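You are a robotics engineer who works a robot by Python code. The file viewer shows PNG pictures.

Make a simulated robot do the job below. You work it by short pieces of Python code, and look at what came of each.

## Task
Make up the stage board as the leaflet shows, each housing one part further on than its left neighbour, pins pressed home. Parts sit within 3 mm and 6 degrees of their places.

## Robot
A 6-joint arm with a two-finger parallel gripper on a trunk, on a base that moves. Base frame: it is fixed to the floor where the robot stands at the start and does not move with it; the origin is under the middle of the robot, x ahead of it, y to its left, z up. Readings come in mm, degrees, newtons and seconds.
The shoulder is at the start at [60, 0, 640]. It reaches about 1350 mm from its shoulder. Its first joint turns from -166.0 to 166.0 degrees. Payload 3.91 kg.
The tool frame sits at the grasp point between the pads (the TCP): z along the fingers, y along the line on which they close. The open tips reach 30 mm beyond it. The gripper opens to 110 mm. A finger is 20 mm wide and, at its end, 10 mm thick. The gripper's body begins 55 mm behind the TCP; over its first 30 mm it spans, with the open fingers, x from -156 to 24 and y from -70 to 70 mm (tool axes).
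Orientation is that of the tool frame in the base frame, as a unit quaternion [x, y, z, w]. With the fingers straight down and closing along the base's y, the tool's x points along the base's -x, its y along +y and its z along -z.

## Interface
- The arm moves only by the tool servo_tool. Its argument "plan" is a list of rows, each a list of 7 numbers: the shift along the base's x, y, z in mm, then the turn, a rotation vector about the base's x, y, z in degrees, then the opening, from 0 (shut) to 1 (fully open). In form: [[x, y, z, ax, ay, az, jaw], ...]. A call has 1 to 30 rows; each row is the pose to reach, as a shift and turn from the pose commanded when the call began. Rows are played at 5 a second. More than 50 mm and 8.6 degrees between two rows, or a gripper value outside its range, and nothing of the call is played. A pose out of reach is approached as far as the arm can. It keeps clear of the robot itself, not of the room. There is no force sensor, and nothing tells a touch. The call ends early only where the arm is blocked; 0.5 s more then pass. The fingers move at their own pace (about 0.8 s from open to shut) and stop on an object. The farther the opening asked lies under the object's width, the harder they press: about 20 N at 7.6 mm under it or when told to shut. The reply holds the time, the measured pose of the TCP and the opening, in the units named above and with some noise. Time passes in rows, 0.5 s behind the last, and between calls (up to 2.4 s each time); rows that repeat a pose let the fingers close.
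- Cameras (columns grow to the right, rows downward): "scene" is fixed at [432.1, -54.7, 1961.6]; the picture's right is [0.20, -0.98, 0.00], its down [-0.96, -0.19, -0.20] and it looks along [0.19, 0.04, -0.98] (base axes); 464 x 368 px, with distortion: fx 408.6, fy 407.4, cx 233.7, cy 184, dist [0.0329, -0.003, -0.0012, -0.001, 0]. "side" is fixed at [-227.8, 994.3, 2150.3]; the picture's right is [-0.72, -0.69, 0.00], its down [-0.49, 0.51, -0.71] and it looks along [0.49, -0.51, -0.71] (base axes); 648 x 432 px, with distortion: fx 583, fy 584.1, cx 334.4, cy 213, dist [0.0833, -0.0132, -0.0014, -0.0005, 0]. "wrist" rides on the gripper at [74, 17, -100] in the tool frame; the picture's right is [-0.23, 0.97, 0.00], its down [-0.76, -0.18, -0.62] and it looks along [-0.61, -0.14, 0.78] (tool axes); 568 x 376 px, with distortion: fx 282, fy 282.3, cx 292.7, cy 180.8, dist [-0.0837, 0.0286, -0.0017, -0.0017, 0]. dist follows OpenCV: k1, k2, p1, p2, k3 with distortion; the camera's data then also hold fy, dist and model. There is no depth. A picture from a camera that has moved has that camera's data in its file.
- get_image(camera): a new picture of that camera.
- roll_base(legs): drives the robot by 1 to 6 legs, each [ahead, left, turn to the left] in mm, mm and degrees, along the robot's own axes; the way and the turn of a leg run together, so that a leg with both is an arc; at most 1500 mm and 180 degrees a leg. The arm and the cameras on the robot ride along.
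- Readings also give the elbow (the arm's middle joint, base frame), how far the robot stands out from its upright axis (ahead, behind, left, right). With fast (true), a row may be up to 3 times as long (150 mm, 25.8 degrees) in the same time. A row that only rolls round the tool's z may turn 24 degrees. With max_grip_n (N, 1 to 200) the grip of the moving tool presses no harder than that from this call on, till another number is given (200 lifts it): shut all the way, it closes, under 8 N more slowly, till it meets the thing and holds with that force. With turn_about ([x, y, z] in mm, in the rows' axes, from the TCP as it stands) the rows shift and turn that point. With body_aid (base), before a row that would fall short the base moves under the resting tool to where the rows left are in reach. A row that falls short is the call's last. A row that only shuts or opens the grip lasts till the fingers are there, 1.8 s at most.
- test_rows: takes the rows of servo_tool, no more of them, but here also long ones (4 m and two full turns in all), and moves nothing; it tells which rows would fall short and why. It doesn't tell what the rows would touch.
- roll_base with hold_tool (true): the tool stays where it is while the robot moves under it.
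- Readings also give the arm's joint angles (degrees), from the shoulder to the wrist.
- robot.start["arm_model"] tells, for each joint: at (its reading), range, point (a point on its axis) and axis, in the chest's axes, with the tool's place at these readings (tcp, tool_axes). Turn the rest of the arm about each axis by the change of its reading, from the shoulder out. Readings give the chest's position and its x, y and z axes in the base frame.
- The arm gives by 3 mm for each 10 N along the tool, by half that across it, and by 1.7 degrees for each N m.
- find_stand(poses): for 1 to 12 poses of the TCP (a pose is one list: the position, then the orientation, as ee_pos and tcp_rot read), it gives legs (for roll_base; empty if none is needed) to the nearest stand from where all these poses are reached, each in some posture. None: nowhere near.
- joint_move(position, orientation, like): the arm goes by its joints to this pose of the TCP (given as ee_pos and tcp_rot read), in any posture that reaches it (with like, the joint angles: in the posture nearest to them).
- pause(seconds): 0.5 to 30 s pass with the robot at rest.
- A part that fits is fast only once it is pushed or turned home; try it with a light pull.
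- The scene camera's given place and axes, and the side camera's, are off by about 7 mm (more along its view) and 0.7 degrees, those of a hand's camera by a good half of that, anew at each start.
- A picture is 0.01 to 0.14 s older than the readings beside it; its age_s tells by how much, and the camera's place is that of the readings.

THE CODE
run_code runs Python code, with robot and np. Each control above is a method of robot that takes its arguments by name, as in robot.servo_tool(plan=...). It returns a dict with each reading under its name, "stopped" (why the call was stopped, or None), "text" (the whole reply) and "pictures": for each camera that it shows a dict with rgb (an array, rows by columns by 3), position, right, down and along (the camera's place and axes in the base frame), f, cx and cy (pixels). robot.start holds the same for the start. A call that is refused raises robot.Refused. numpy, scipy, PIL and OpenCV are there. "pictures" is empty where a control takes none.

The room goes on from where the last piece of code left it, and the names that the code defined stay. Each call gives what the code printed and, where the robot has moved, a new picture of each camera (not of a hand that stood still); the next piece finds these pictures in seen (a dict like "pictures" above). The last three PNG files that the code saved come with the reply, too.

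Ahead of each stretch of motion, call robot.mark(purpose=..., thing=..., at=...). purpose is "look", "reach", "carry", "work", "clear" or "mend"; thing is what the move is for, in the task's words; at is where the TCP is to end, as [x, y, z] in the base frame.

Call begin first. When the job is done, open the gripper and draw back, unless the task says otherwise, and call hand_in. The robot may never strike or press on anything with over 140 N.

Request:
begin()

```text
The code runs in /workdir/runs/start0.
time_s: 0.0
ee_pos: [349.8, 480.1, 1059.5]
tcp_rot: [0.001, 1.0, 0.0, 0.0]
width: 109.9
joint angles: [-59.0, -3.5, 0.0, 95.1, 0.0, 88.3, 59.1]
elbow: [64.6, 8.9, 1234.1]
robot x, y, heading: [0.7, 1.3, -0.1]
stands out: [508.0, 305.0, 550.0, 305.0]
chest position: [59.6, 1.6, 640.4]
chest axes: [[1.0, 0.0, -0.0019], [0.0, 1.0, -0.0015], [0.0019, 0.0015, 1.0]]
at 0 s; pictures: scene, wrist, side
```

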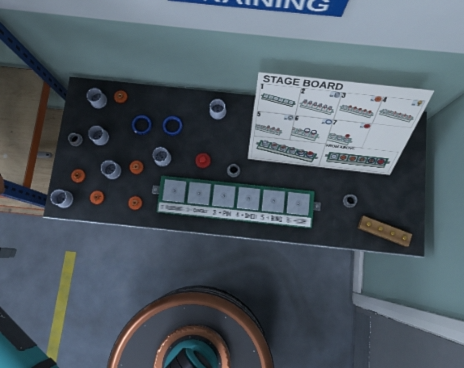

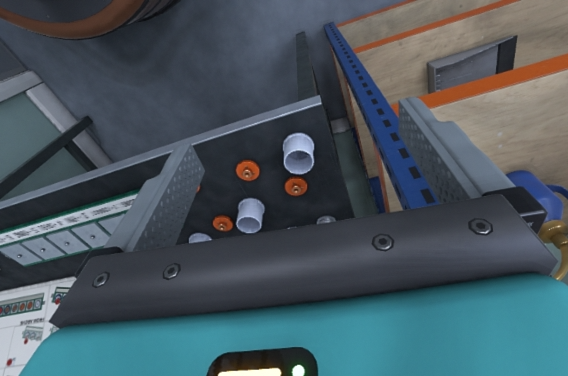

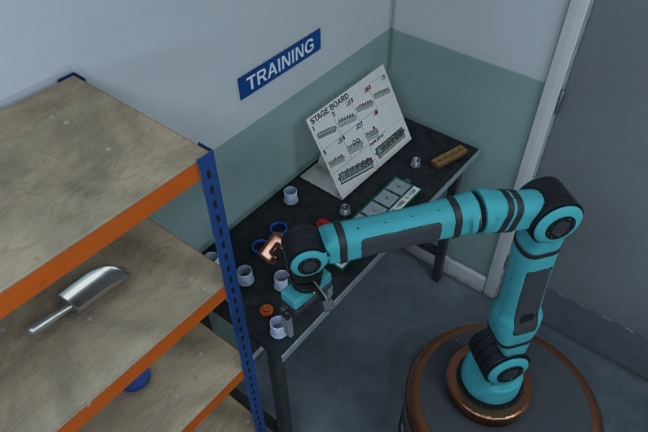

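```python
import numpy as np, cv2, json
from PIL import Image
s=robot.start
print({k:(v if k!='pictures' else None) for k,v in s.items()})
for k,p in s['pictures'].items():
    print(k,{a:b for a,b in p.items() if a!='rgb'})
def up(rgb,box,k,name):
    x0,y0,x1,y1=box
    im=cv2.resize(rgb[y0:y1,x0:x1],None,fx=k,fy=k,interpolation=cv2.INTER_CUBIC)
    Image.fromarray(im).save(name)
P=s['pictures']
up(P['scene']['rgb'],(240,60,440,185),7,'a.png')
up(P['scene']['rgb'],(35,70,335,240),5,'b.png')
up(P['side']['rgb'],(280,50,480,230),6,'c.png')
```

```text
{'stopped': None, 'text': 'time_s: 0.0\nee_pos: [349.8, 480.1, 1059.5]\ntcp_rot: [0.001, 1.0, 0.0, 0.0]\nwidth: 109.9\njoint angles: [-59.0, -3.5, 0.0, 95.1, 0.0, 88.3, 59.1]\nelbow: [64.6, 8.9, 1234.1]\nrobot x, y, heading: [0.7, 1.3, -0.1]\nstands out: [508.0, 305.0, 550.0, 305.0]\nchest position: [59.6, 1.6, 640.4]\nchest axes: [[1.0, 0.0, -0.0019], [0.0, 1.0, -0.0015], [0.0019, 0.0015, 1.0]]', 'time_s': 0.0, 'ee_pos': [349.8, 480.1, 1059.5], 'tcp_rot': [0.001, 1.0, 0.0, 0.0], 'width': 109.9, 'joint angles': [-59.0, -3.5, 0.0, 95.1, 0.0, 88.3, 59.1], 'elbow': [64.6, 8.9, 1234.1], 'robot x, y, heading': [0.7, 1.3, -0.1], 'stands out': [508.0, 305.0, 550.0, 305.0], 'chest position': [59.6, 1.6, 640.4], 'chest axes': [[1.0, 0.0, -0.0019], [0.0, 1.0, -0.0015], [0.0019, 0.0015, 1.0]], 'pictures': None, 'arm_model': {'at': [-59.01, -3.53, 0.0, 95.06, -0.02, 88.32, 59.11], 'range': [[-164.0, 164.0], [-84.0, 118.0], [0.0, 0.0], [2.0, 147.0], [-164.0, 164.0], [-115.0, 115.0], [-172.0, 172.0]], 'point': [[-0.9, -0.7, -149.4], [-1.2, -1.0, 0.6], [-7.2, -10.6, 178.1], [2.7, 6.4, 595.2], [93.4, 157.5, 637.1], [284.9, 476.3, 628.0], [285.2, 476.6, 558.0]], 'axis': [[0.0019, 0.0015, -1.0], [-0.8572, 0.5149, -0.0008], [0.0, 0.0, 0.0],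 [-0.8572, 0.5149, -0.0008], [0.5148, 0.857, -0.0246], [-0.8572, 0.5149, -0.0012], [0.0035, 0.0035, -1.0]], 'slides': [False, False, False, False, False, False, False], 'tcp': [285.6, 477.1, 423.0], 'tool_axes': [[-1.0, 0.0018, -0.0035], [0.0017, 1.0, 0.0035], [0.0035, 0.0035, -1.0]]}}
scene {'position': array([ 432.1,  -54.7, 1961.6]), 'right': array([ 0.198 , -0.9802,  0.    ]), 'down': array([-0.9613, -0.1941, -0.1957]), 'along': array([ 0.1919,  0.0387, -0.9807]), 'f': 408.6, 'cx': 233.7, 'cy': 184.0, 'fy': 407.4, 'dist': array([ 0.0329, -0.003 , -0.0012, -0.001 ,  0.    ]), 'model': 'radial', 'age_s': 0.071}
wrist {'position': array([ 276.9,  498.5, 1159.7]), 'right': array([2.283e-01, 9.735e-01, 2.000e-04]), 'down': array([ 0.7608, -0.1786,  0.6239]), 'along': array([ 0.6076, -0.1423, -0.7815]), 'f': 282.0, 'cx': 292.7, 'cy': 180.8, 'fy': 282.3, 'dist': array([-0.0837,  0.0286, -0.0017, -0.0017,  0.    ]), 'model': 'radial', 'age_s': 0.051}
side {'position': array([-227.8,  994.3, 2150.3]), 'right': array([-0.7248, -0.689 ,  0.    ]), 'down': array([-0.4875,  0.5129, -0.7065]), 'along': array([ 0.4868, -0.5121, -0.7077]), 'f': 583.0, 'cx': 334.4, 'cy': 213.0, 'fy': 584.1, 'dist': array([ 0.0833, -0.0132, -0.0014, -0.0005,  0.    ]), 'model': 'radial', 'age_s': 0.103}
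at 0 s; pictures: a.png, b.png, c.png
```

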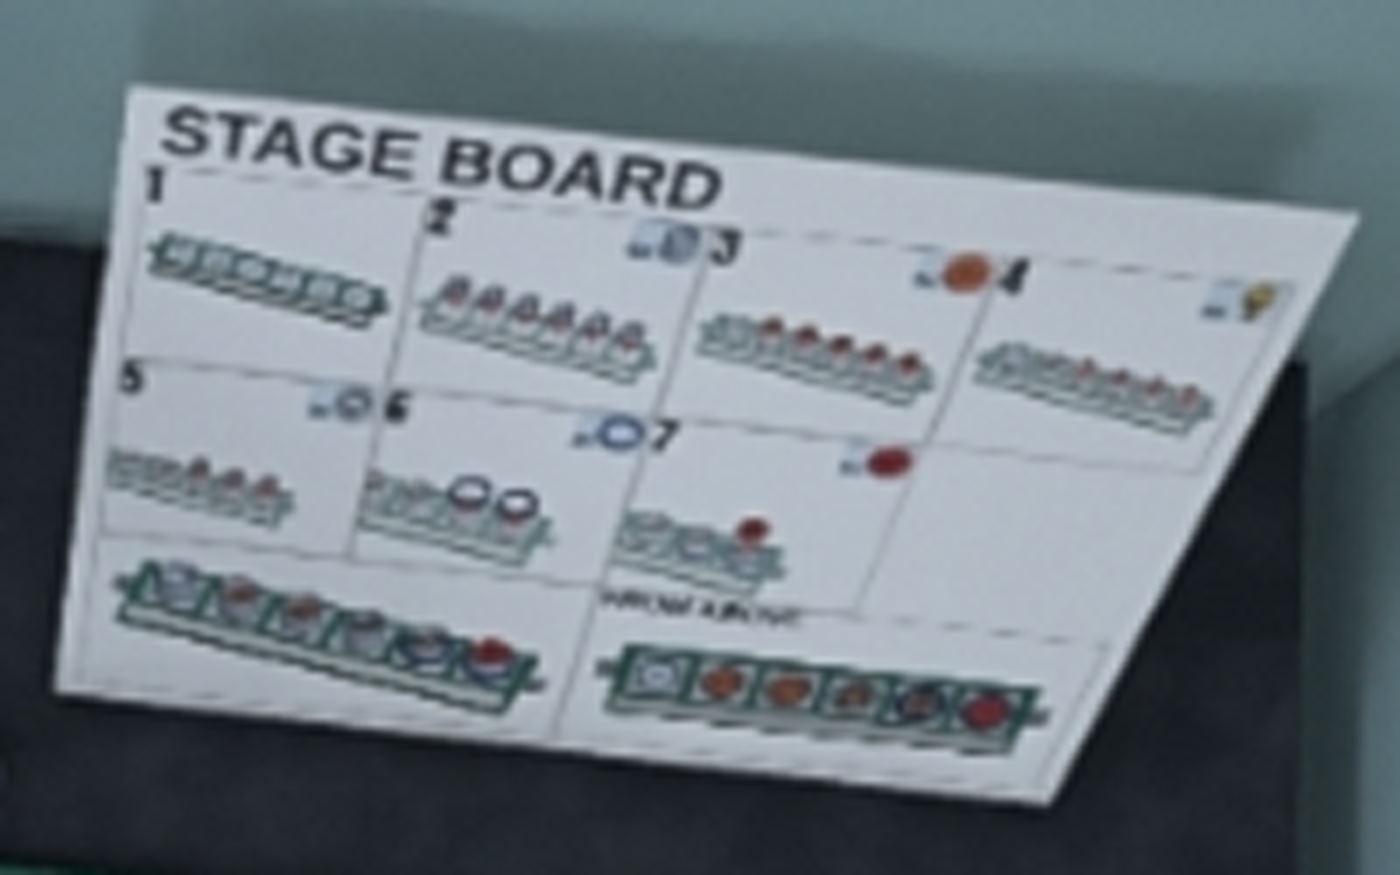

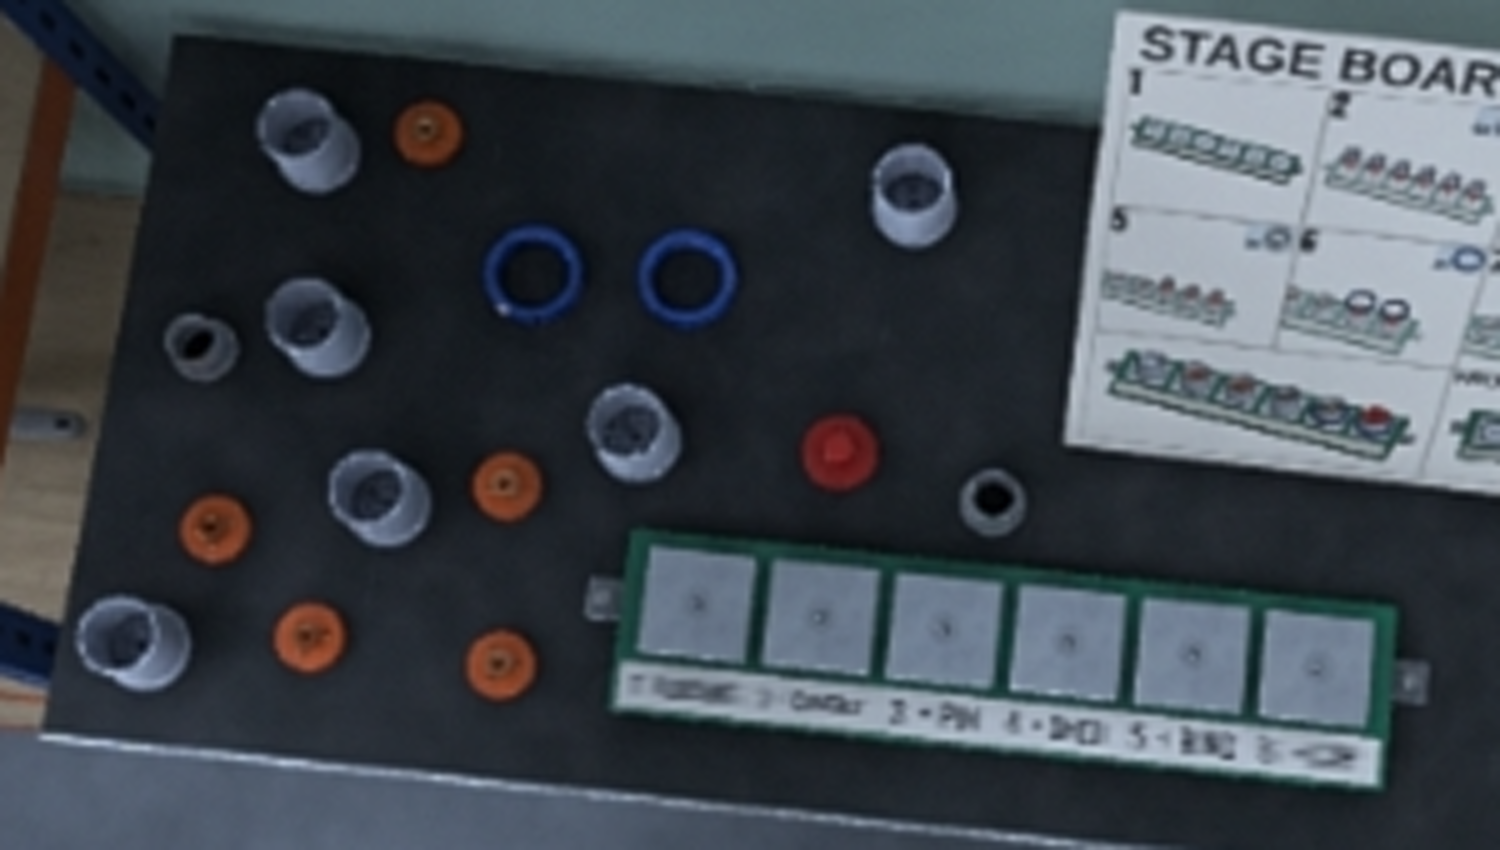

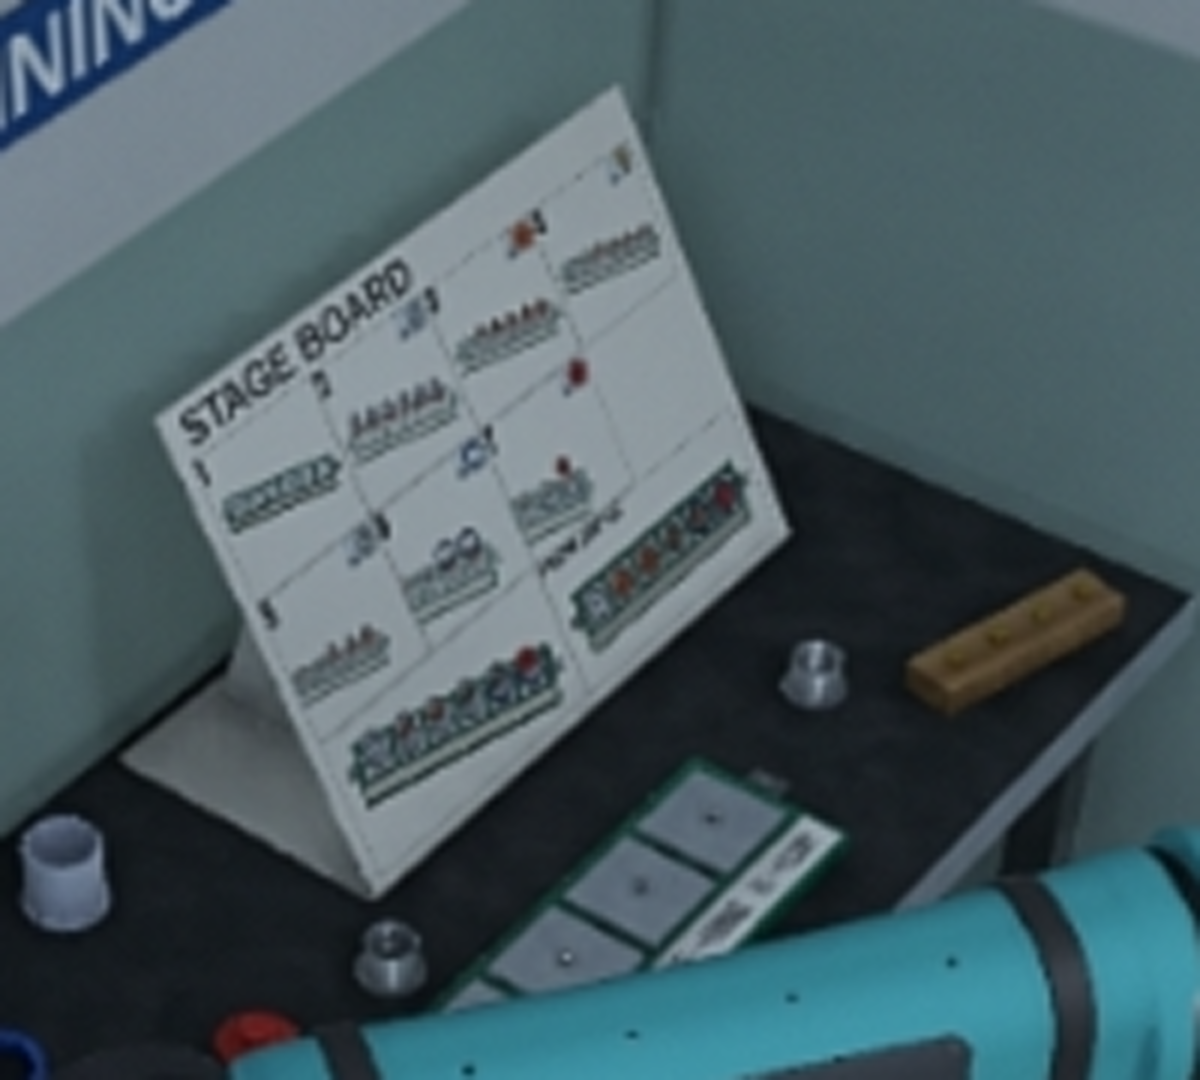

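```python
def avg(cam,n=8):
    L=[]
    for i in range(n):
        r=robot.get_image(camera=cam)
        p=r['pictures'][cam]
        L.append(p['rgb'].astype(np.float32))
    q=dict(p); q['rgb']=np.clip(np.mean(L,0)+0.5,0,255).astype(np.uint8); q['f32']=np.mean(L,0)
    return q,r
SC,r=avg('scene',12); SD,r=avg('side',12); W0,r=avg('wrist',6)
print(r['text'])
def up(rgb,box,k,name,gain=1.0,gamma=1.0):
    x0,y0,x1,y1=box
    a=rgb[y0:y1,x0:x1].astype(np.float32)
    a=np.clip(255*(np.clip(a*gain,0,255)/255)**gamma,0,255)
    im=cv2.resize(a,None,fx=k,fy=k,interpolation=cv2.INTER_LANCZOS4)
    Image.fromarray(np.clip(im,0,255).astype(np.uint8)).save(name)
up(W0['f32'],(170,110,370,260),7,'a.png')
up(SC['f32'],(290,170,440,260),9,'b.png',1.2,0.8)
up(SD['f32'],(190,160,380,350),7,'c.png',1.2,0.8)
```

```text
taken
at 0 s; pictures: a.png, b.png, c.png
```

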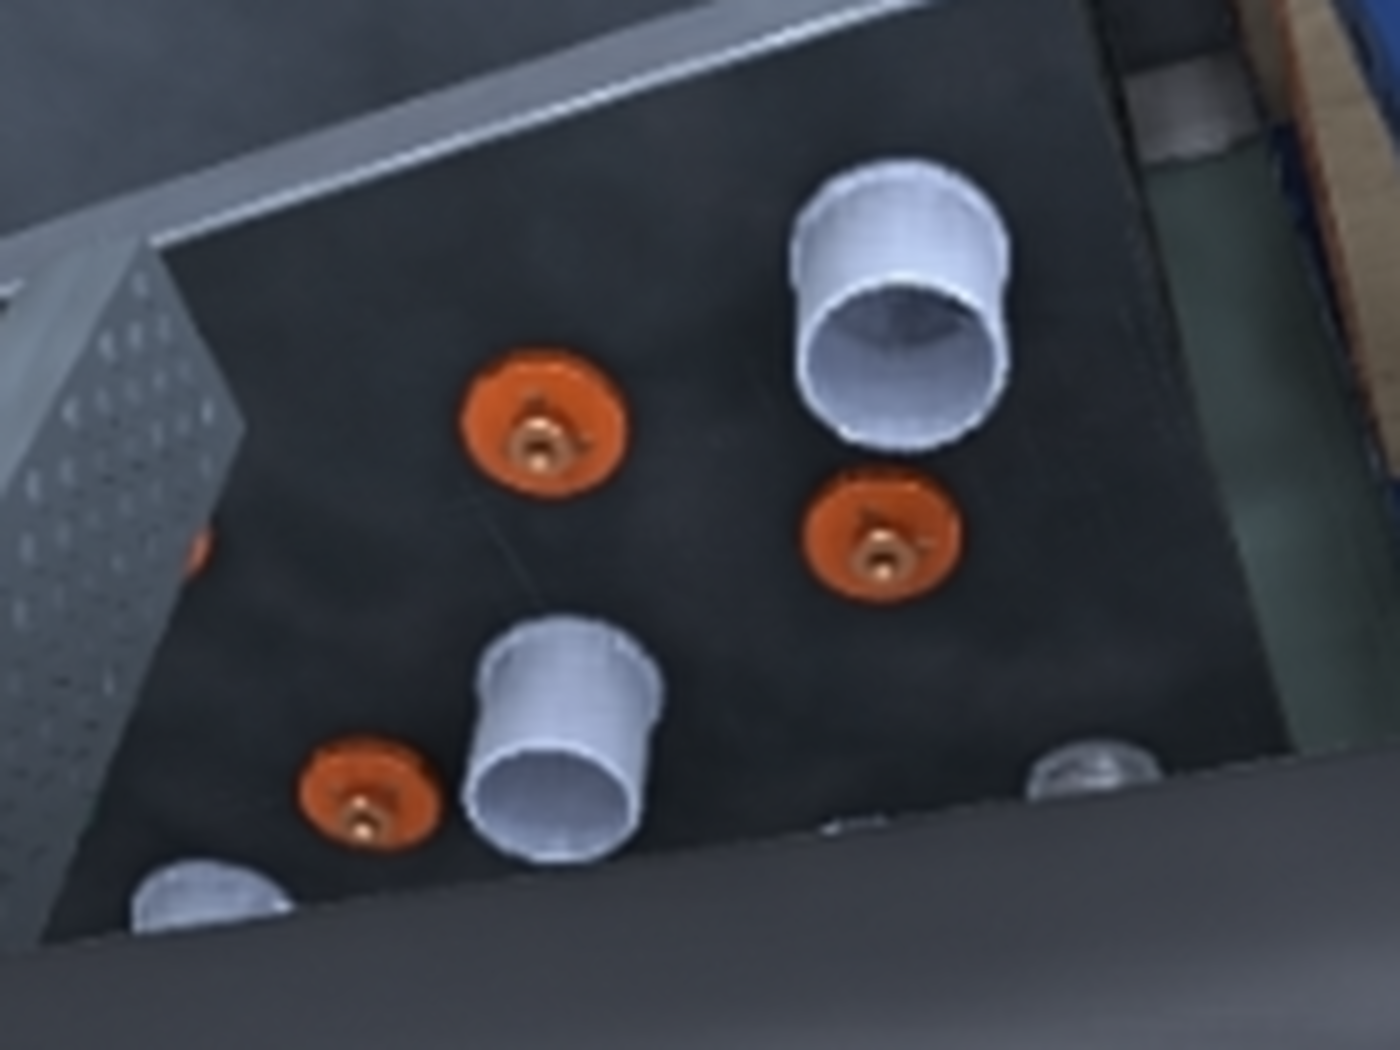

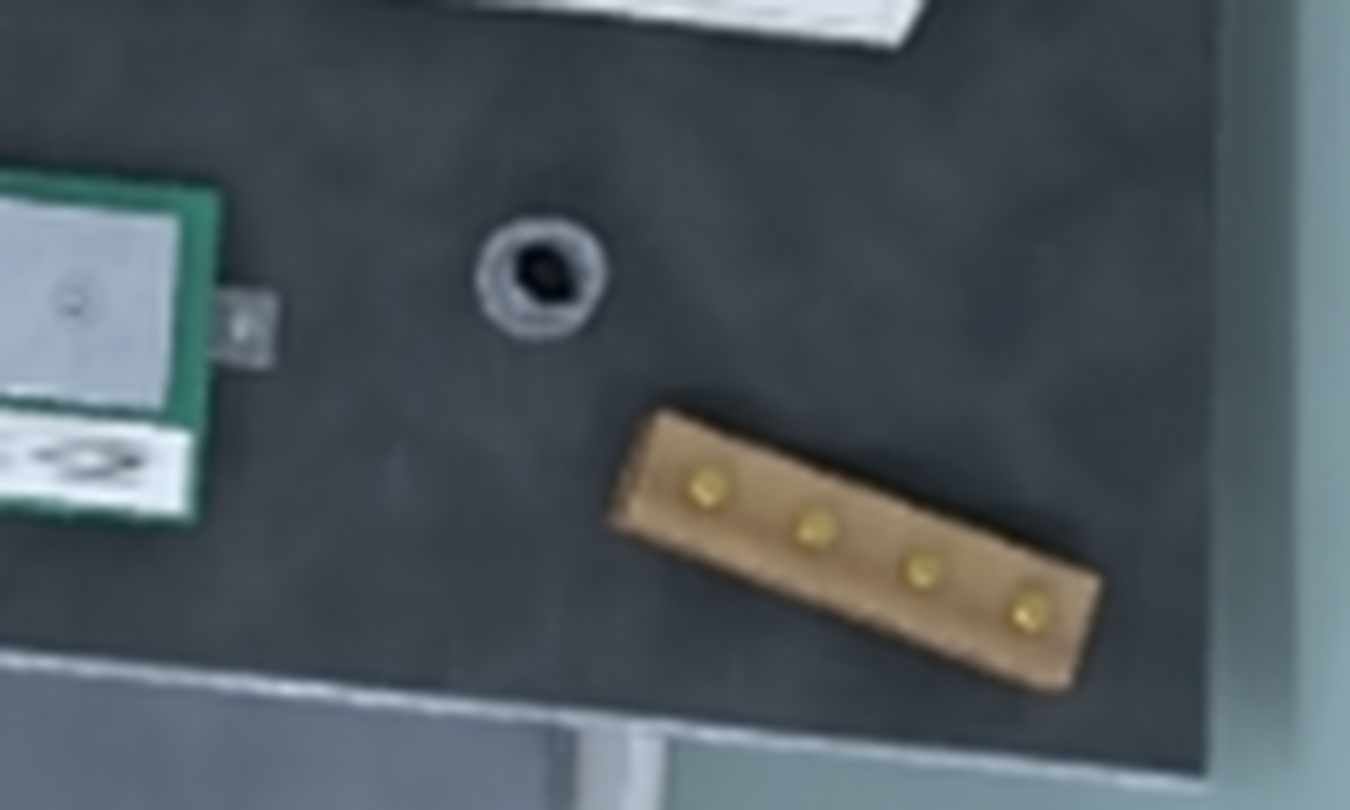

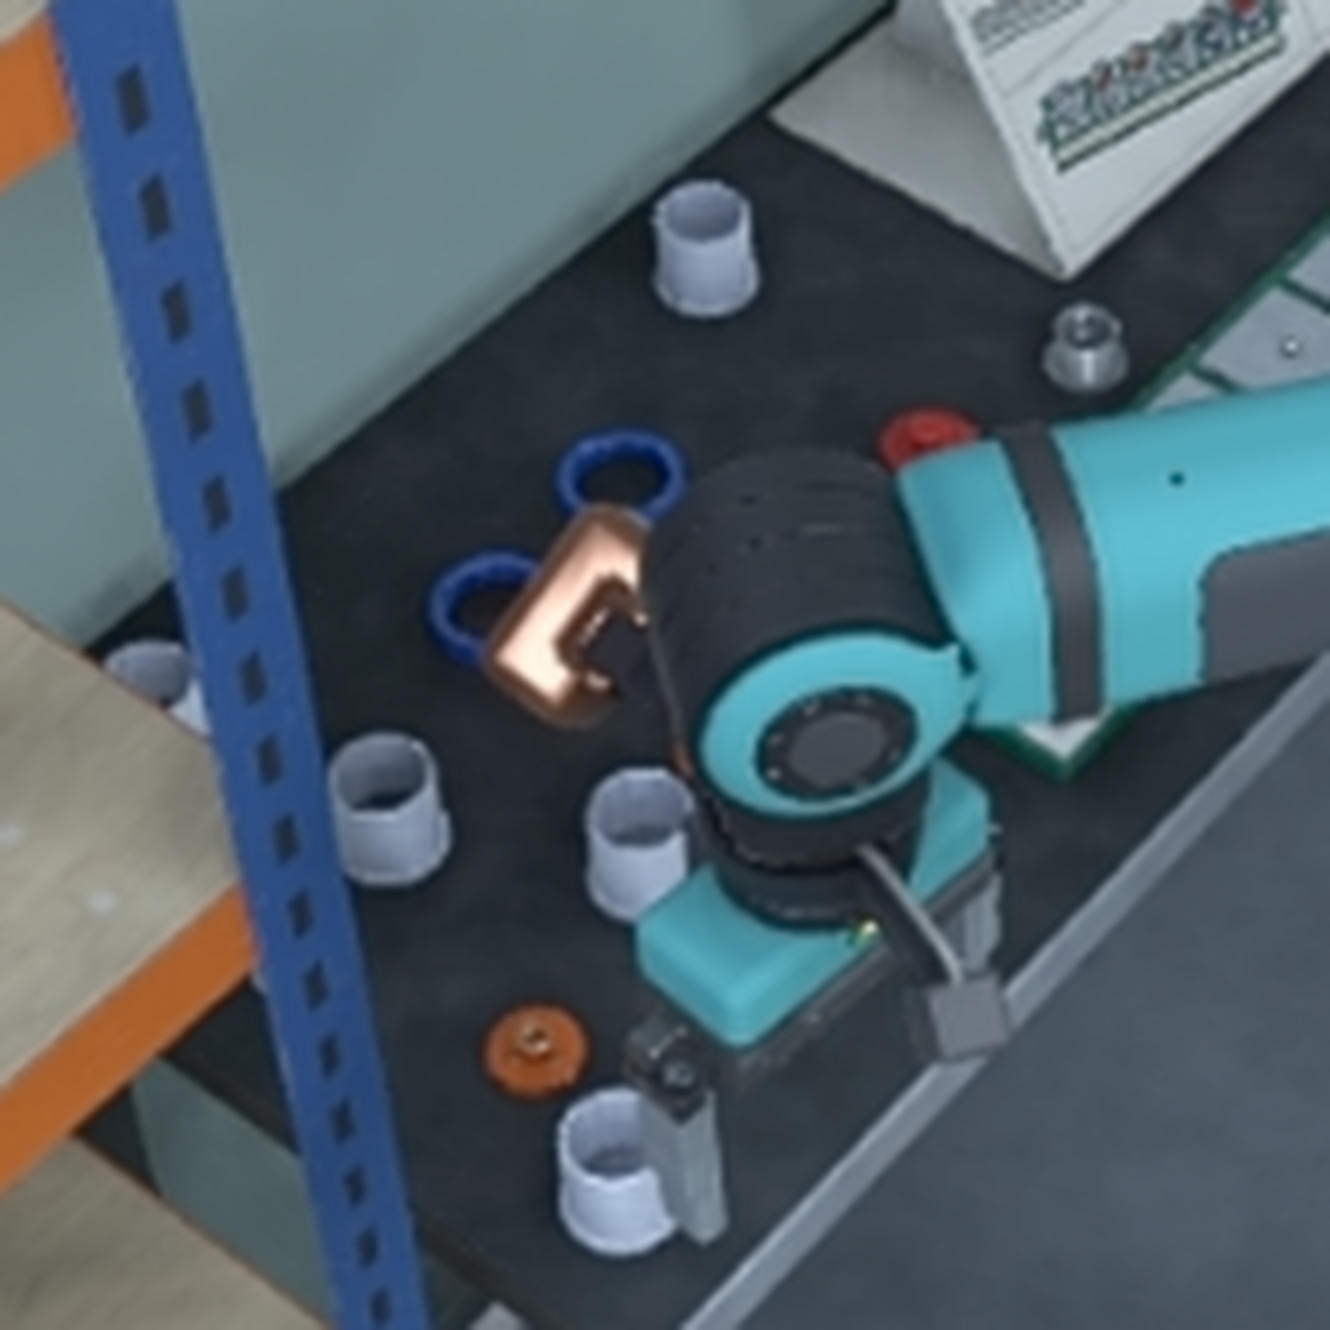

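```python
from scipy.spatial.transform import Rotation as Rot
from scipy.optimize import least_squares
def camK(p): return np.array([[p['f'],0,p['cx']],[0,p['fy'],p['cy']],[0,0,1.]])
def camR(p):
    R=np.array([p['right'],p['down'],p['along']],float); U,_,V=np.linalg.svd(R); return U@V
def proj(p,X):
    X=np.atleast_2d(np.array(X,float)); c=(X-p['position'])@camR(p).T
    x=c[:,0]/c[:,2]; y=c[:,1]/c[:,2]; k1,k2,p1,p2,k3=p['dist']; r2=x*x+y*y
    d=1+k1*r2+k2*r2*r2+k3*r2**3
    xd=x*d+2*p1*x*y+p2*(r2+2*x*x); yd=y*d+p1*(r2+2*y*y)+2*p2*x*y
    return np.stack([p['f']*xd+p['cx'],p['fy']*yd+p['cy']],1)
def ray(p,uv):
    uv=np.array(uv,float).reshape(-1,1,2)
    n=cv2.undistortPointsIter(uv,camK(p),np.array(p['dist'],float),None,None,(3,50,1e-9)).reshape(-1,2)
    d=np.c_[n,np.ones(len(n))]@camR(p); return d/np.linalg.norm(d,axis=1)[:,None]
def onz(p,uv,z):
    d=ray(p,uv); t=(z-p['position'][2])/d[:,2]; X=p['position']+d*t[:,None]; return X[0] if len(X)==1 else X
def tri(obs):
    A=np.zeros((3,3));b=np.zeros(3);L=[]
    for p,uv in obs:
        d=ray(p,uv)[0];M=np.eye(3)-np.outer(d,d);A+=M;b+=M@p['position'];L.append((M,p['position']))
    X=np.linalg.solve(A,b); return X,[round(float(np.linalg.norm(M@(X-o))),1) for M,o in L]
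def cp(x,y,x0,y0,k): return (x0+(x+.5)/k-.5,y0+(y+.5)/k-.5)
np.set_printoptions(precision=1,suppress=True,linewidth=160)
sc=lambda x,y:cp(x,y,35,70,5); sd=lambda x,y:cp(x,y,280,50,6); sd2=lambda x,y:cp(x,y,190,160,7); wr=lambda x,y:cp(x,y,170,110,7); sc2=lambda x,y:cp(x,y,290,170,9); sc3=lambda x,y:cp(x,y,240,60,7)
print('pad6',tri([(SC,sc(1318,665)),(SD,sd(712,817))]))
print('pad5',tri([(SC,sc(1192,652)),(SD,sd(641,886))]))
print('pad4',tri([(SC,sc(1068,640)),(SD,sd(567,957))]))
print('table corner R',tri([(SC,sc2(1207,778)),(SD,sd(1192,597))]))
print('table corner L',tri([(SC,sc(42,735)),(W0,(320,96))]))
print('leaf TL',tri([(SC,sc3(128,85)),(SD,sd(155,420))]))
print('leaf TR',tri([(SC,sc3(1360,213)),(SD,sd(618,85))]))
print('leaf BL',tri([(SC,sc3(55,692)),(SD,sd(372,897))]))
print('leaf BR',tri([(SC,sc3(1050,805)),(SD,sd(790,535))]))
print('H front top',tri([(SC,sc(119,637)),(W0,wr(903,365)),(SD,sd2(615,1135))]))
print('H2 top',tri([(SC,sc(368,490)),(W0,wr(553,803)),(SD,sd2(640,808))]))
print('C top',tri([(SC,sc(210,526)),(W0,wr(882,556)),(SD,sd2(535,1040))]))
print('C2 top',tri([(SC,sc(305,636)),(W0,wr(539,450))]))
print('C3 top',tri([(SC,sc(504,484)),(W0,wr(363,822))]))
print('H back top',tri([(SC,sc(913,183)),(SD,sd2(703,210))]))
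print('shell top',tri([(SC,sc(993,498)),(SD,sd2(1086,325))]))
print('ring',tri([(SC,sc(688,278)),(SD,sd2(622,472))]))
print('pins',tri([(SC,sc2(708,487)),(SD,sd(957,660))]),tri([(SC,sc2(1030,610)),(SD,sd(1082,592))]))
```

```text
pad6 (array([ 628.7, -203.8,  822.9]), [11.0, 11.0])
pad5 (array([ 621.6, -133. ,  823.3]), [11.3, 11.3])
pad4 (array([614.6, -63.1, 823.5]), [11.1, 11.1])
table corner R (array([ 554. , -573.4,  801.7]), [10.6, 10.6])
table corner L (array([451. , 509.1, 763.9]), [12.8, 12.8])
leaf TL (array([ 875.6,  -25.1, 1066.5]), [7.9, 7.9])
leaf TR (array([ 906.6, -431.7, 1071.4]), [8.4, 8.4])
leaf BL (array([731.9, -37.7, 808.8]), [9.1, 9.1])
leaf BR (array([ 763.7, -447.9,  811. ]), [10.3, 10.3])
H front top (array([509.4, 452.6, 832.2]), [12.6, 8.0, 8.7])
H2 top (array([619.5, 339. , 831.2]), [12.4, 8.6, 9.8])
C top (array([583.8, 432.1, 801.9]), [14.1, 8.3, 9.6])
C2 top (array([537.4, 367.1, 795.6]), [9.1, 9.1])
C3 top (array([648. , 277.4, 795.8]), [8.8, 8.8])
H back top (array([856.2,  76.9, 850.4]), [8.6, 8.6])
shell top (array([687.3,  -4.5, 830. ]), [9.0, 9.0])
ring (array([785. , 197.8, 816.2]), [9.1, 9.1])
pins (array([ 608.1, -403.7,  826.1]), [11.3, 11.3]) (array([ 590.6, -504.5,  826.6]), [10.9, 10.9])
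at 0 s; pictures: none, as the robot has not moved
```

```python
def rect(img,quad,W,H,name):
    Hm=cv2.getPerspectiveTransform(np.float32([[0,0],[W,0],[W,H],[0,H]]),np.float32(quad))
    o=cv2.warpPerspective(img,Hm,(W,H),flags=cv2.INTER_LANCZOS4|cv2.WARP_INVERSE_MAP)
    o=np.clip((o-30)*255/(np.percentile(o,80)-20),0,255).astype(np.uint8)
    Image.fromarray(o).save(name)
rect(SC['f32'],[sc3(128,85),sc3(1360,213),sc3(1050,805),sc3(55,692)],1640,1180,'a.png')
rect(SD['f32'],[sd(155,420),sd(618,85),sd(790,535),sd(372,897)],1640,1180,'b.png')
up(W0['f32'][::-1,::-1],(400,0,568,200),7,'c.png')
```

```text
at 0 s; pictures: a.png, b.png, c.png
```

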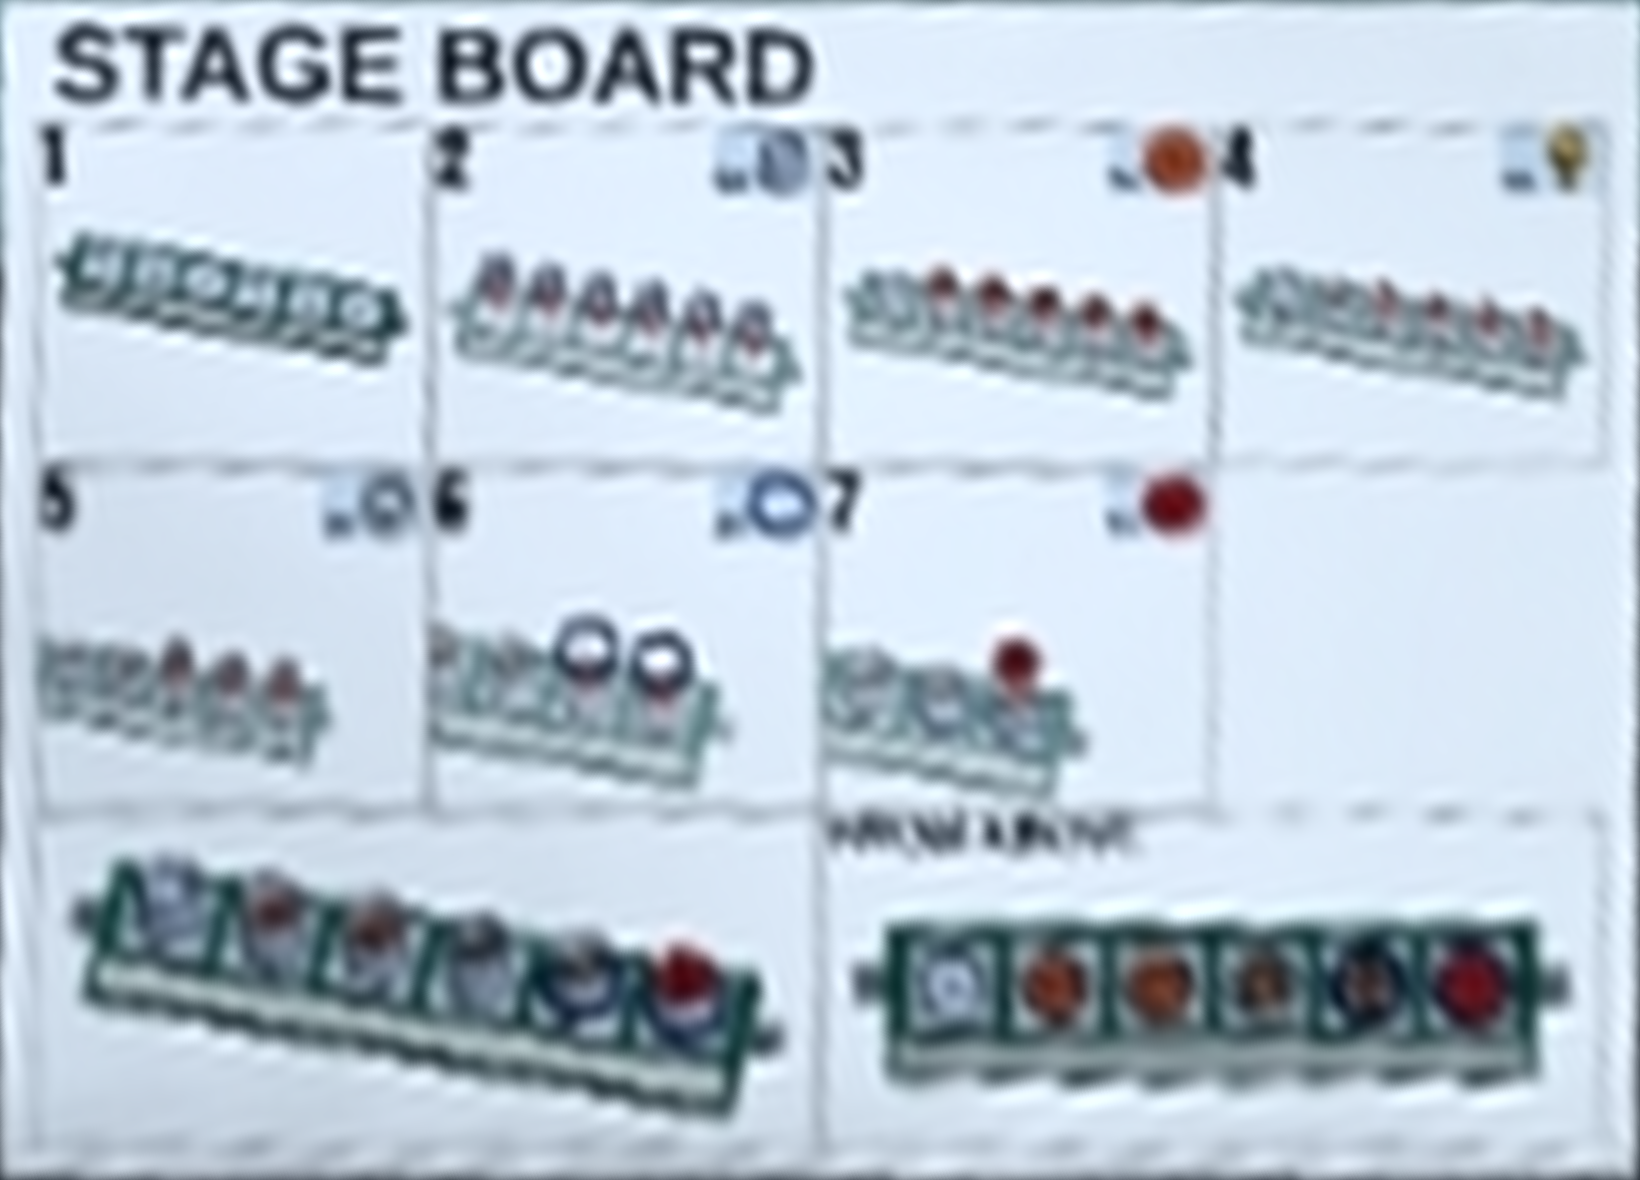

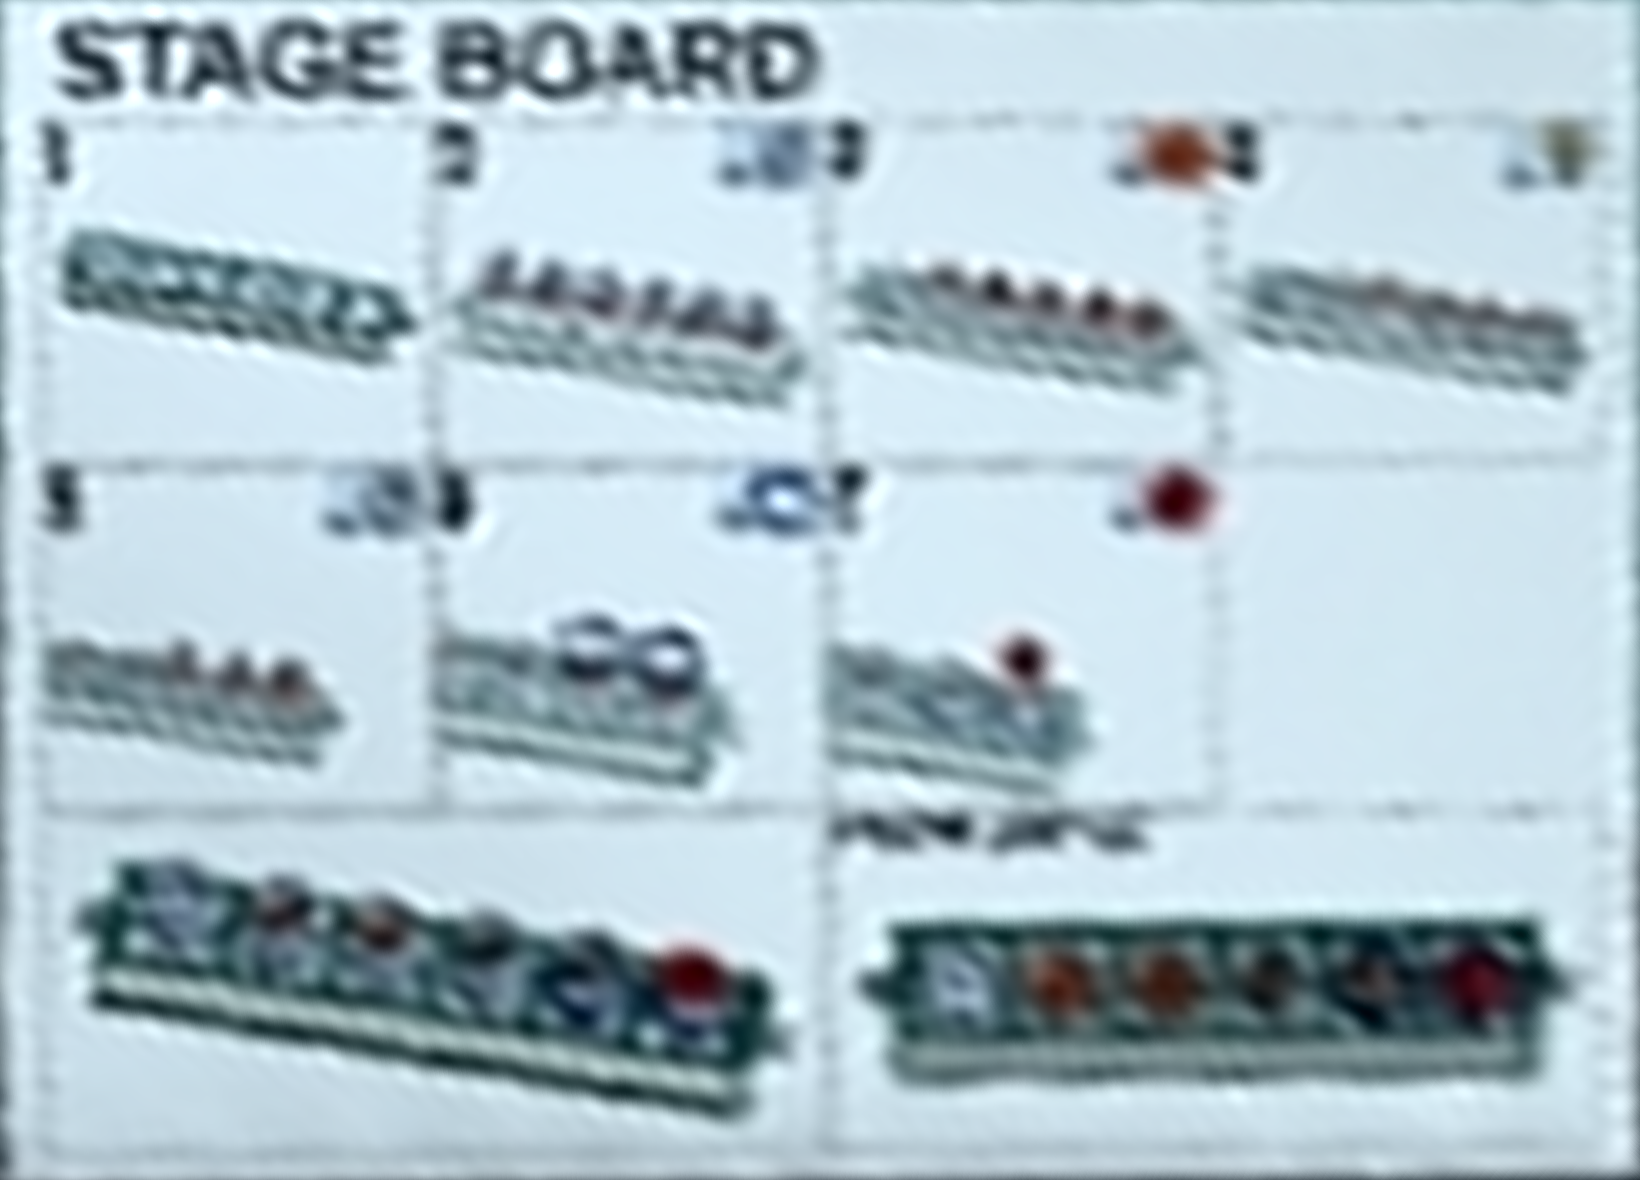

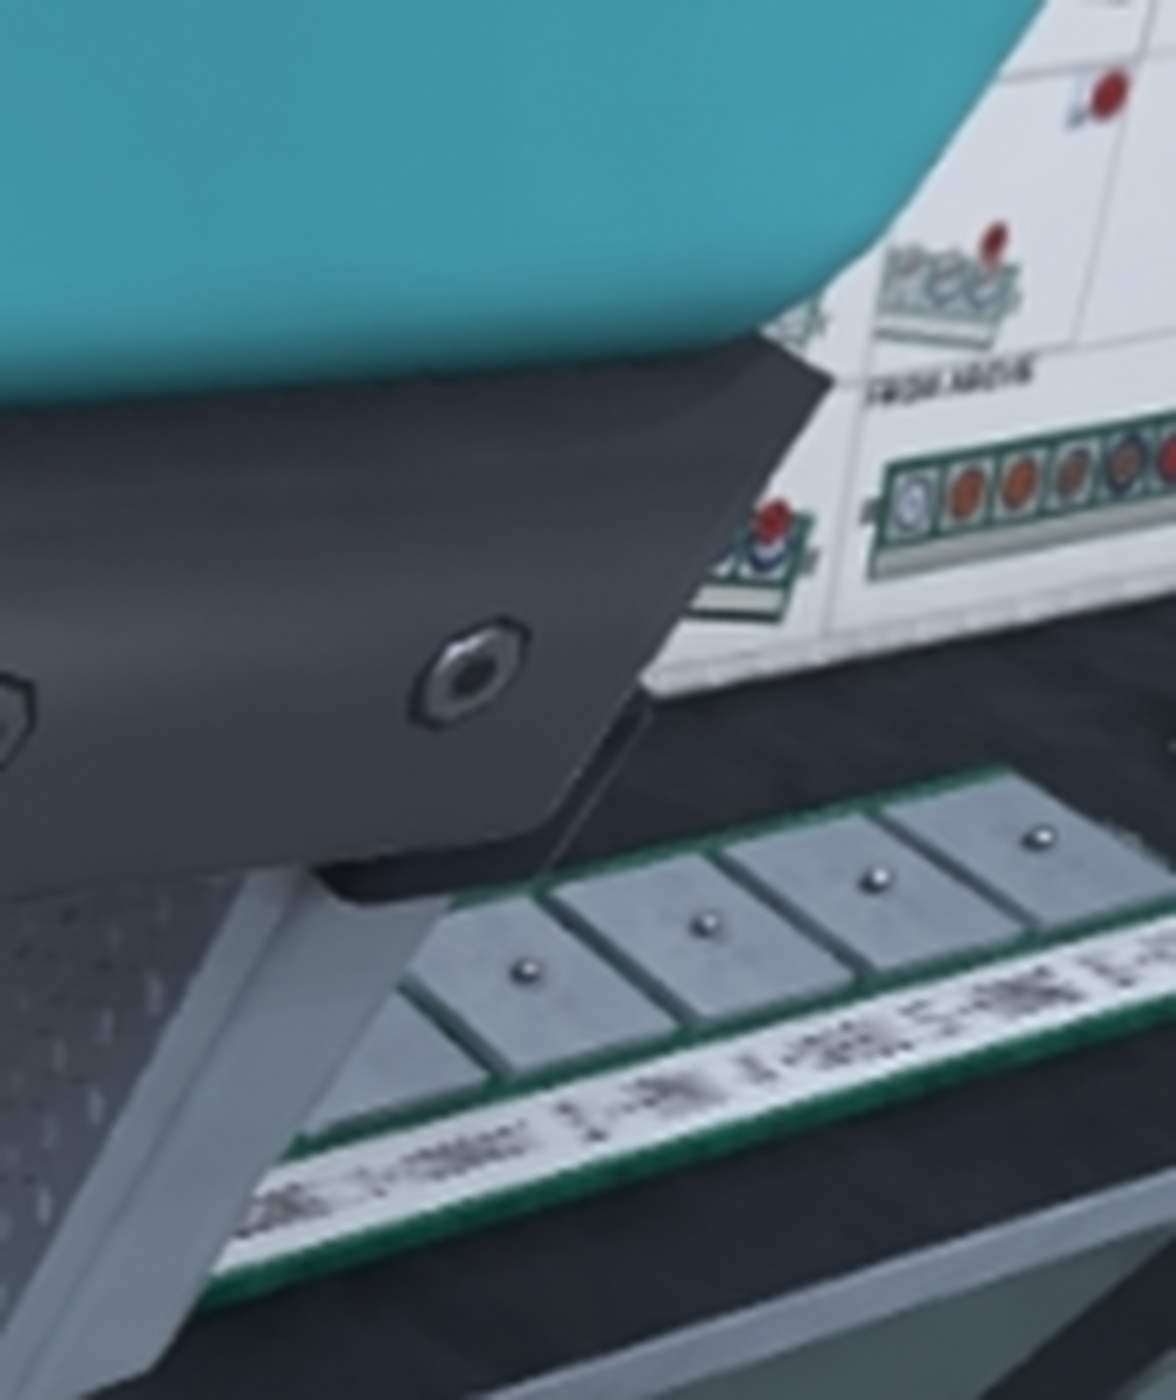

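```python
wf=lambda x,y:(567-cp(x,y,400,0,7)[0],375-cp(x,y,400,0,7)[1])
V={'SC':SC,'SD':SD,'W0':W0}
OBS=[]
def ob(v,n,uv,s=0.5): OBS.append((v,n,np.array(uv,float),s))
for n,a in zip(range(1,7),[(698,603),(821,616),(944,628),(1068,640),(1192,652),(1318,665)]): ob('SC','stud%d'%n,sc(*a),.4)
for n,a in zip((6,5,4),[(712,817),(641,886),(567,957)]): ob('SD','stud%d'%n,sd(*a),.4)
for n,a in zip((6,5,4,3),[(1040,838),(876,880),(706,926),(526,971)]): ob('W0','stud%d'%n,wf(*a),.5)
ob('SC','tcR',sc2(1207,778),.7);ob('SD','tcR',sd(1192,597),.7)
ob('SC','tcL',sc(42,735),.7);ob('W0','tcL',(320,96),.7)
for n,a,b in [('lTL',(128,85),(155,420)),('lTR',(1360,213),(618,85)),('lBL',(55,692),(372,897)),('lBR',(1050,805),(790,535))]:
    ob('SC',n,sc3(*a),.6);ob('SD',n,sd(*b),.6)
for n,a in [('Ha',(119,637)),('Hb',(368,490)),('Hc',(627,424)),('Hd',(306,318)),('He',(296,128)),('Hf',(913,183))]: ob('SC',n,sc(*a),.5)
ob('W0','Ha',wr(903,365));ob('W0','Hb',wr(553,803))
ob('SD','Ha',sd2(615,1135),.8);ob('SD','Hb',sd2(640,808),.6);ob('SD','Hf',sd2(703,210));ob('SD','Hd',sd2(383,772))
for n,a in [('Ca',(210,526)),('Cb',(305,636)),('Cc',(504,484)),('Cd',(498,663)),('Ce',(425,129))]: ob('SC',n,sc(*a),.4)
ob('W0','Ca',wr(882,556));ob('W0','Cb',wr(539,450));ob('W0','Cc',wr(363,822));ob('SD','Ca',sd2(535,1040))
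ob('SC','Sb',sc(993,498));ob('SD','Sb',sd2(1086,325));ob('SC','Sc',sc2(548,272));ob('SD','Sc',sd(817,657));ob('SC','Sa',sc(196,344))
ob('SC','Rb',sc(688,278));ob('SD','Rb',sd2(622,472));ob('SC','Ra',sc(533,274))
for n,a,b in zip('abcd',[(708,487),(815,527),(923,568),(1030,610)],[(957,660),(1000,636),(1042,613),(1082,592)]):
    ob('SC','P'+n,sc2(*a));ob('SD','P'+n,sd(*b))
ob('SC','K',sc(838,449));ob('SD','K',sd2(930,432),.8)
def zgroup(n):
    if n.startswith('stud'): return 'stud'
    if n in('tcR','tcL'): return 'table'
    if len(n)==2 and n[0] in 'HCSRP': return n[0]
    return None
def corr(p,d):
    q=dict(p);R=camR(p)
    q['position']=p['position']+d[:3]@R
    R2=Rot.from_rotvec(np.radians(d[3:6])).as_matrix().T@R
    q['right'],q['down'],q['along']=R2
    return q
def BA(OBS,verbose=True):
    names=sorted({o[1] for o in OBS}); groups=sorted({zgroup(n) for n in names}-{None})
    X0=[]
    for n in names:
        o=[x for x in OBS if x[1]==n]
        X0.append(tri([(V[x[0]],x[2]) for x in o])[0] if len({x[0] for x in o})>1 else onz(V[o[0][0]],o[0][2],810))
    x0=np.r_[np.zeros(18),np.full(len(groups),810.),np.ravel(X0)]
    def un(x):
        c={'SC':x[0:6],'SD':x[6:12],'W':x[12:18]};g=dict(zip(groups,x[18:18+len(groups)]));X=dict(zip(names,x[18+len(groups):].reshape(-1,3)));return c,g,X
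    def f(x):
        c,g,X=un(x);r=[]
        cams={k:corr(p,c['W' if k[0]=='W' else k]) for k,p in V.items()}
        for v,n,uv,s in OBS: r+=list((proj(cams[v],X[n])[0]-uv)/s)
        for k in('SC','SD'): r+=list(c[k]/[4,4,7,.45,.45,.45])
        r+=list(c['W']/[2.5,2.5,3.5,.28,.28,.28])
        for n in names:
            if zgroup(n): r.append((X[n][2]-g[zgroup(n)])/.3)
        return np.array(r)
    S=least_squares(f,x0,loss='soft_l1',f_scale=2)
    c,g,X=un(S.x)
    if verbose:
        print({k:np.round(v,2).tolist() for k,v in c.items()});print({k:round(v,1) for k,v in g.items()});print('rms',np.sqrt(np.mean(S.fun**2)))
        for n in names: print(n,X[n])
    return c,g,X
cc,gg,XX=BA(OBS)
```

```text
{'SC': [2.03, 3.27, -1.63, -0.58, 0.09, -0.33], 'SD': [-1.44, 0.38, 2.18, -0.35, -0.21, -0.1], 'W': [0.79, 0.51, -0.02, -0.1, 0.06, -0.01]}
{'C': np.float64(798.3), 'H': np.float64(827.2), 'P': np.float64(802.0), 'R': np.float64(795.9), 'S': np.float64(808.7), 'stud': np.float64(801.4), 'table': np.float64(773.8)}
rms 0.35945322638174165
Ca [578.3 434.5 798.3]
Cb [528.4 364.4 798.3]
Cc [638.4 275.6 798.3]
Cd [534.9 252.8 798.3]
Ce [841.4 375.2 798.3]
Ha [504.7 454.9 827.2]
Hb [614.  342.  827.2]
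Hc [681.5 207.3 827.2]
Hd [705.4 402.1 827.2]
He [816.  437.9 827.2]
Hf [857.9  77.8 827.2]
K [697.7  89.3 800.8]
Pa [ 609.5 -412.2  802. ]
Pb [ 604.  -446.9  802. ]
Pc [ 598.2 -481.5  802. ]
Pd [ 592.3 -515.3  802. ]
Ra [766.8 290.8 795.9]
Rb [783.6 200.3 795.9]
Sa [681.  467.5 808.7]
Sb [686.5  -5.3 808.7]
Sc [ 666.2 -351.   808.7]
lBL [732.1 -39.  786.1]
lBR [ 769.4 -458.9  781.7]
lTL [ 880.8  -25.6 1044.3]
lTR [ 920.3 -445.1 1040.9]
stud1 [591.8 148.3 801.4]
stud2 [598.8  77.4 801.4]
stud3 [606.4   6.4 801.4]
stud4 [613.6 -65.  801.4]
stud5 [ 621.  -136.1  801.4]
stud6 [ 628.3 -207.8  801.4]
tcL [438.2 502.6 773.8]
tcR [ 555.9 -587.6  773.8]
at 0 s; pictures: none, as the robot has not moved
```

```python
SCc=corr(SC,cc['SC']);SDc=corr(SD,cc['SD']);W0c=corr(W0,cc['W'])
def vline(obs):
    A=np.zeros((2,2));b=np.zeros(2)
    for p,uv in obs:
        d=ray(p,uv)[0][:2];d/=np.linalg.norm(d);M=np.eye(2)-np.outer(d,d);A+=M;b+=M@p['position'][:2]
    return np.linalg.solve(A,b)
print('front upright',vline([(SCc,(20,195)),(SDc,(228,270)),(W0c,(385,140))]),vline([(SCc,(20,195)),(W0c,(385,140))]))
print('back upright dir', onz(SCc,(30,60),776),onz(SCc,(30,60),1000),onz(SDc,(72,76),1700),onz(SDc,(72,76),1600), vline([(SCc,(30,60)),(SDc,(72,76))]))
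print('top of front', onz(SDc,(205,150),1700),onz(SDc,(205,150),1600),onz(SDc,(205,150),1500))
print('table BL',onz(SCc,sc(175,35),776),'BR',onz(SCc,(426,112),776))
print('wall corner',vline([(SDc,(391,30)),(SCc,(450,85))]))
up(SC['f32'],(0,0,464,368),3,'a.png',1.3,0.7)
up(SD['f32'],(0,0,648,432),2.4,'b.png',1.3,0.7)
up(W0['f32'][::-1,::-1],(0,0,568,376),2.5,'c.png',1.1,0.8)
```

```text
front upright [490.7 577.5] [489.4 575.7]
back upright dir [903.8 680.6 776. ] [ 814.2  541.3 1000. ] [ 522.1  733.8 1700. ] [ 688.9  675.7 1600. ] [861.9 615.5]
top of front [ 266.5  706.2 1700. ] [ 376.3  641.9 1600. ] [ 486.   577.7 1500. ]
table BL [876.6 548.  776. ] BR [ 986.6 -541.7  776. ]
wall corner [ 884.7 -434.3]
at 0 s; pictures: a.png, b.png, c.png
```

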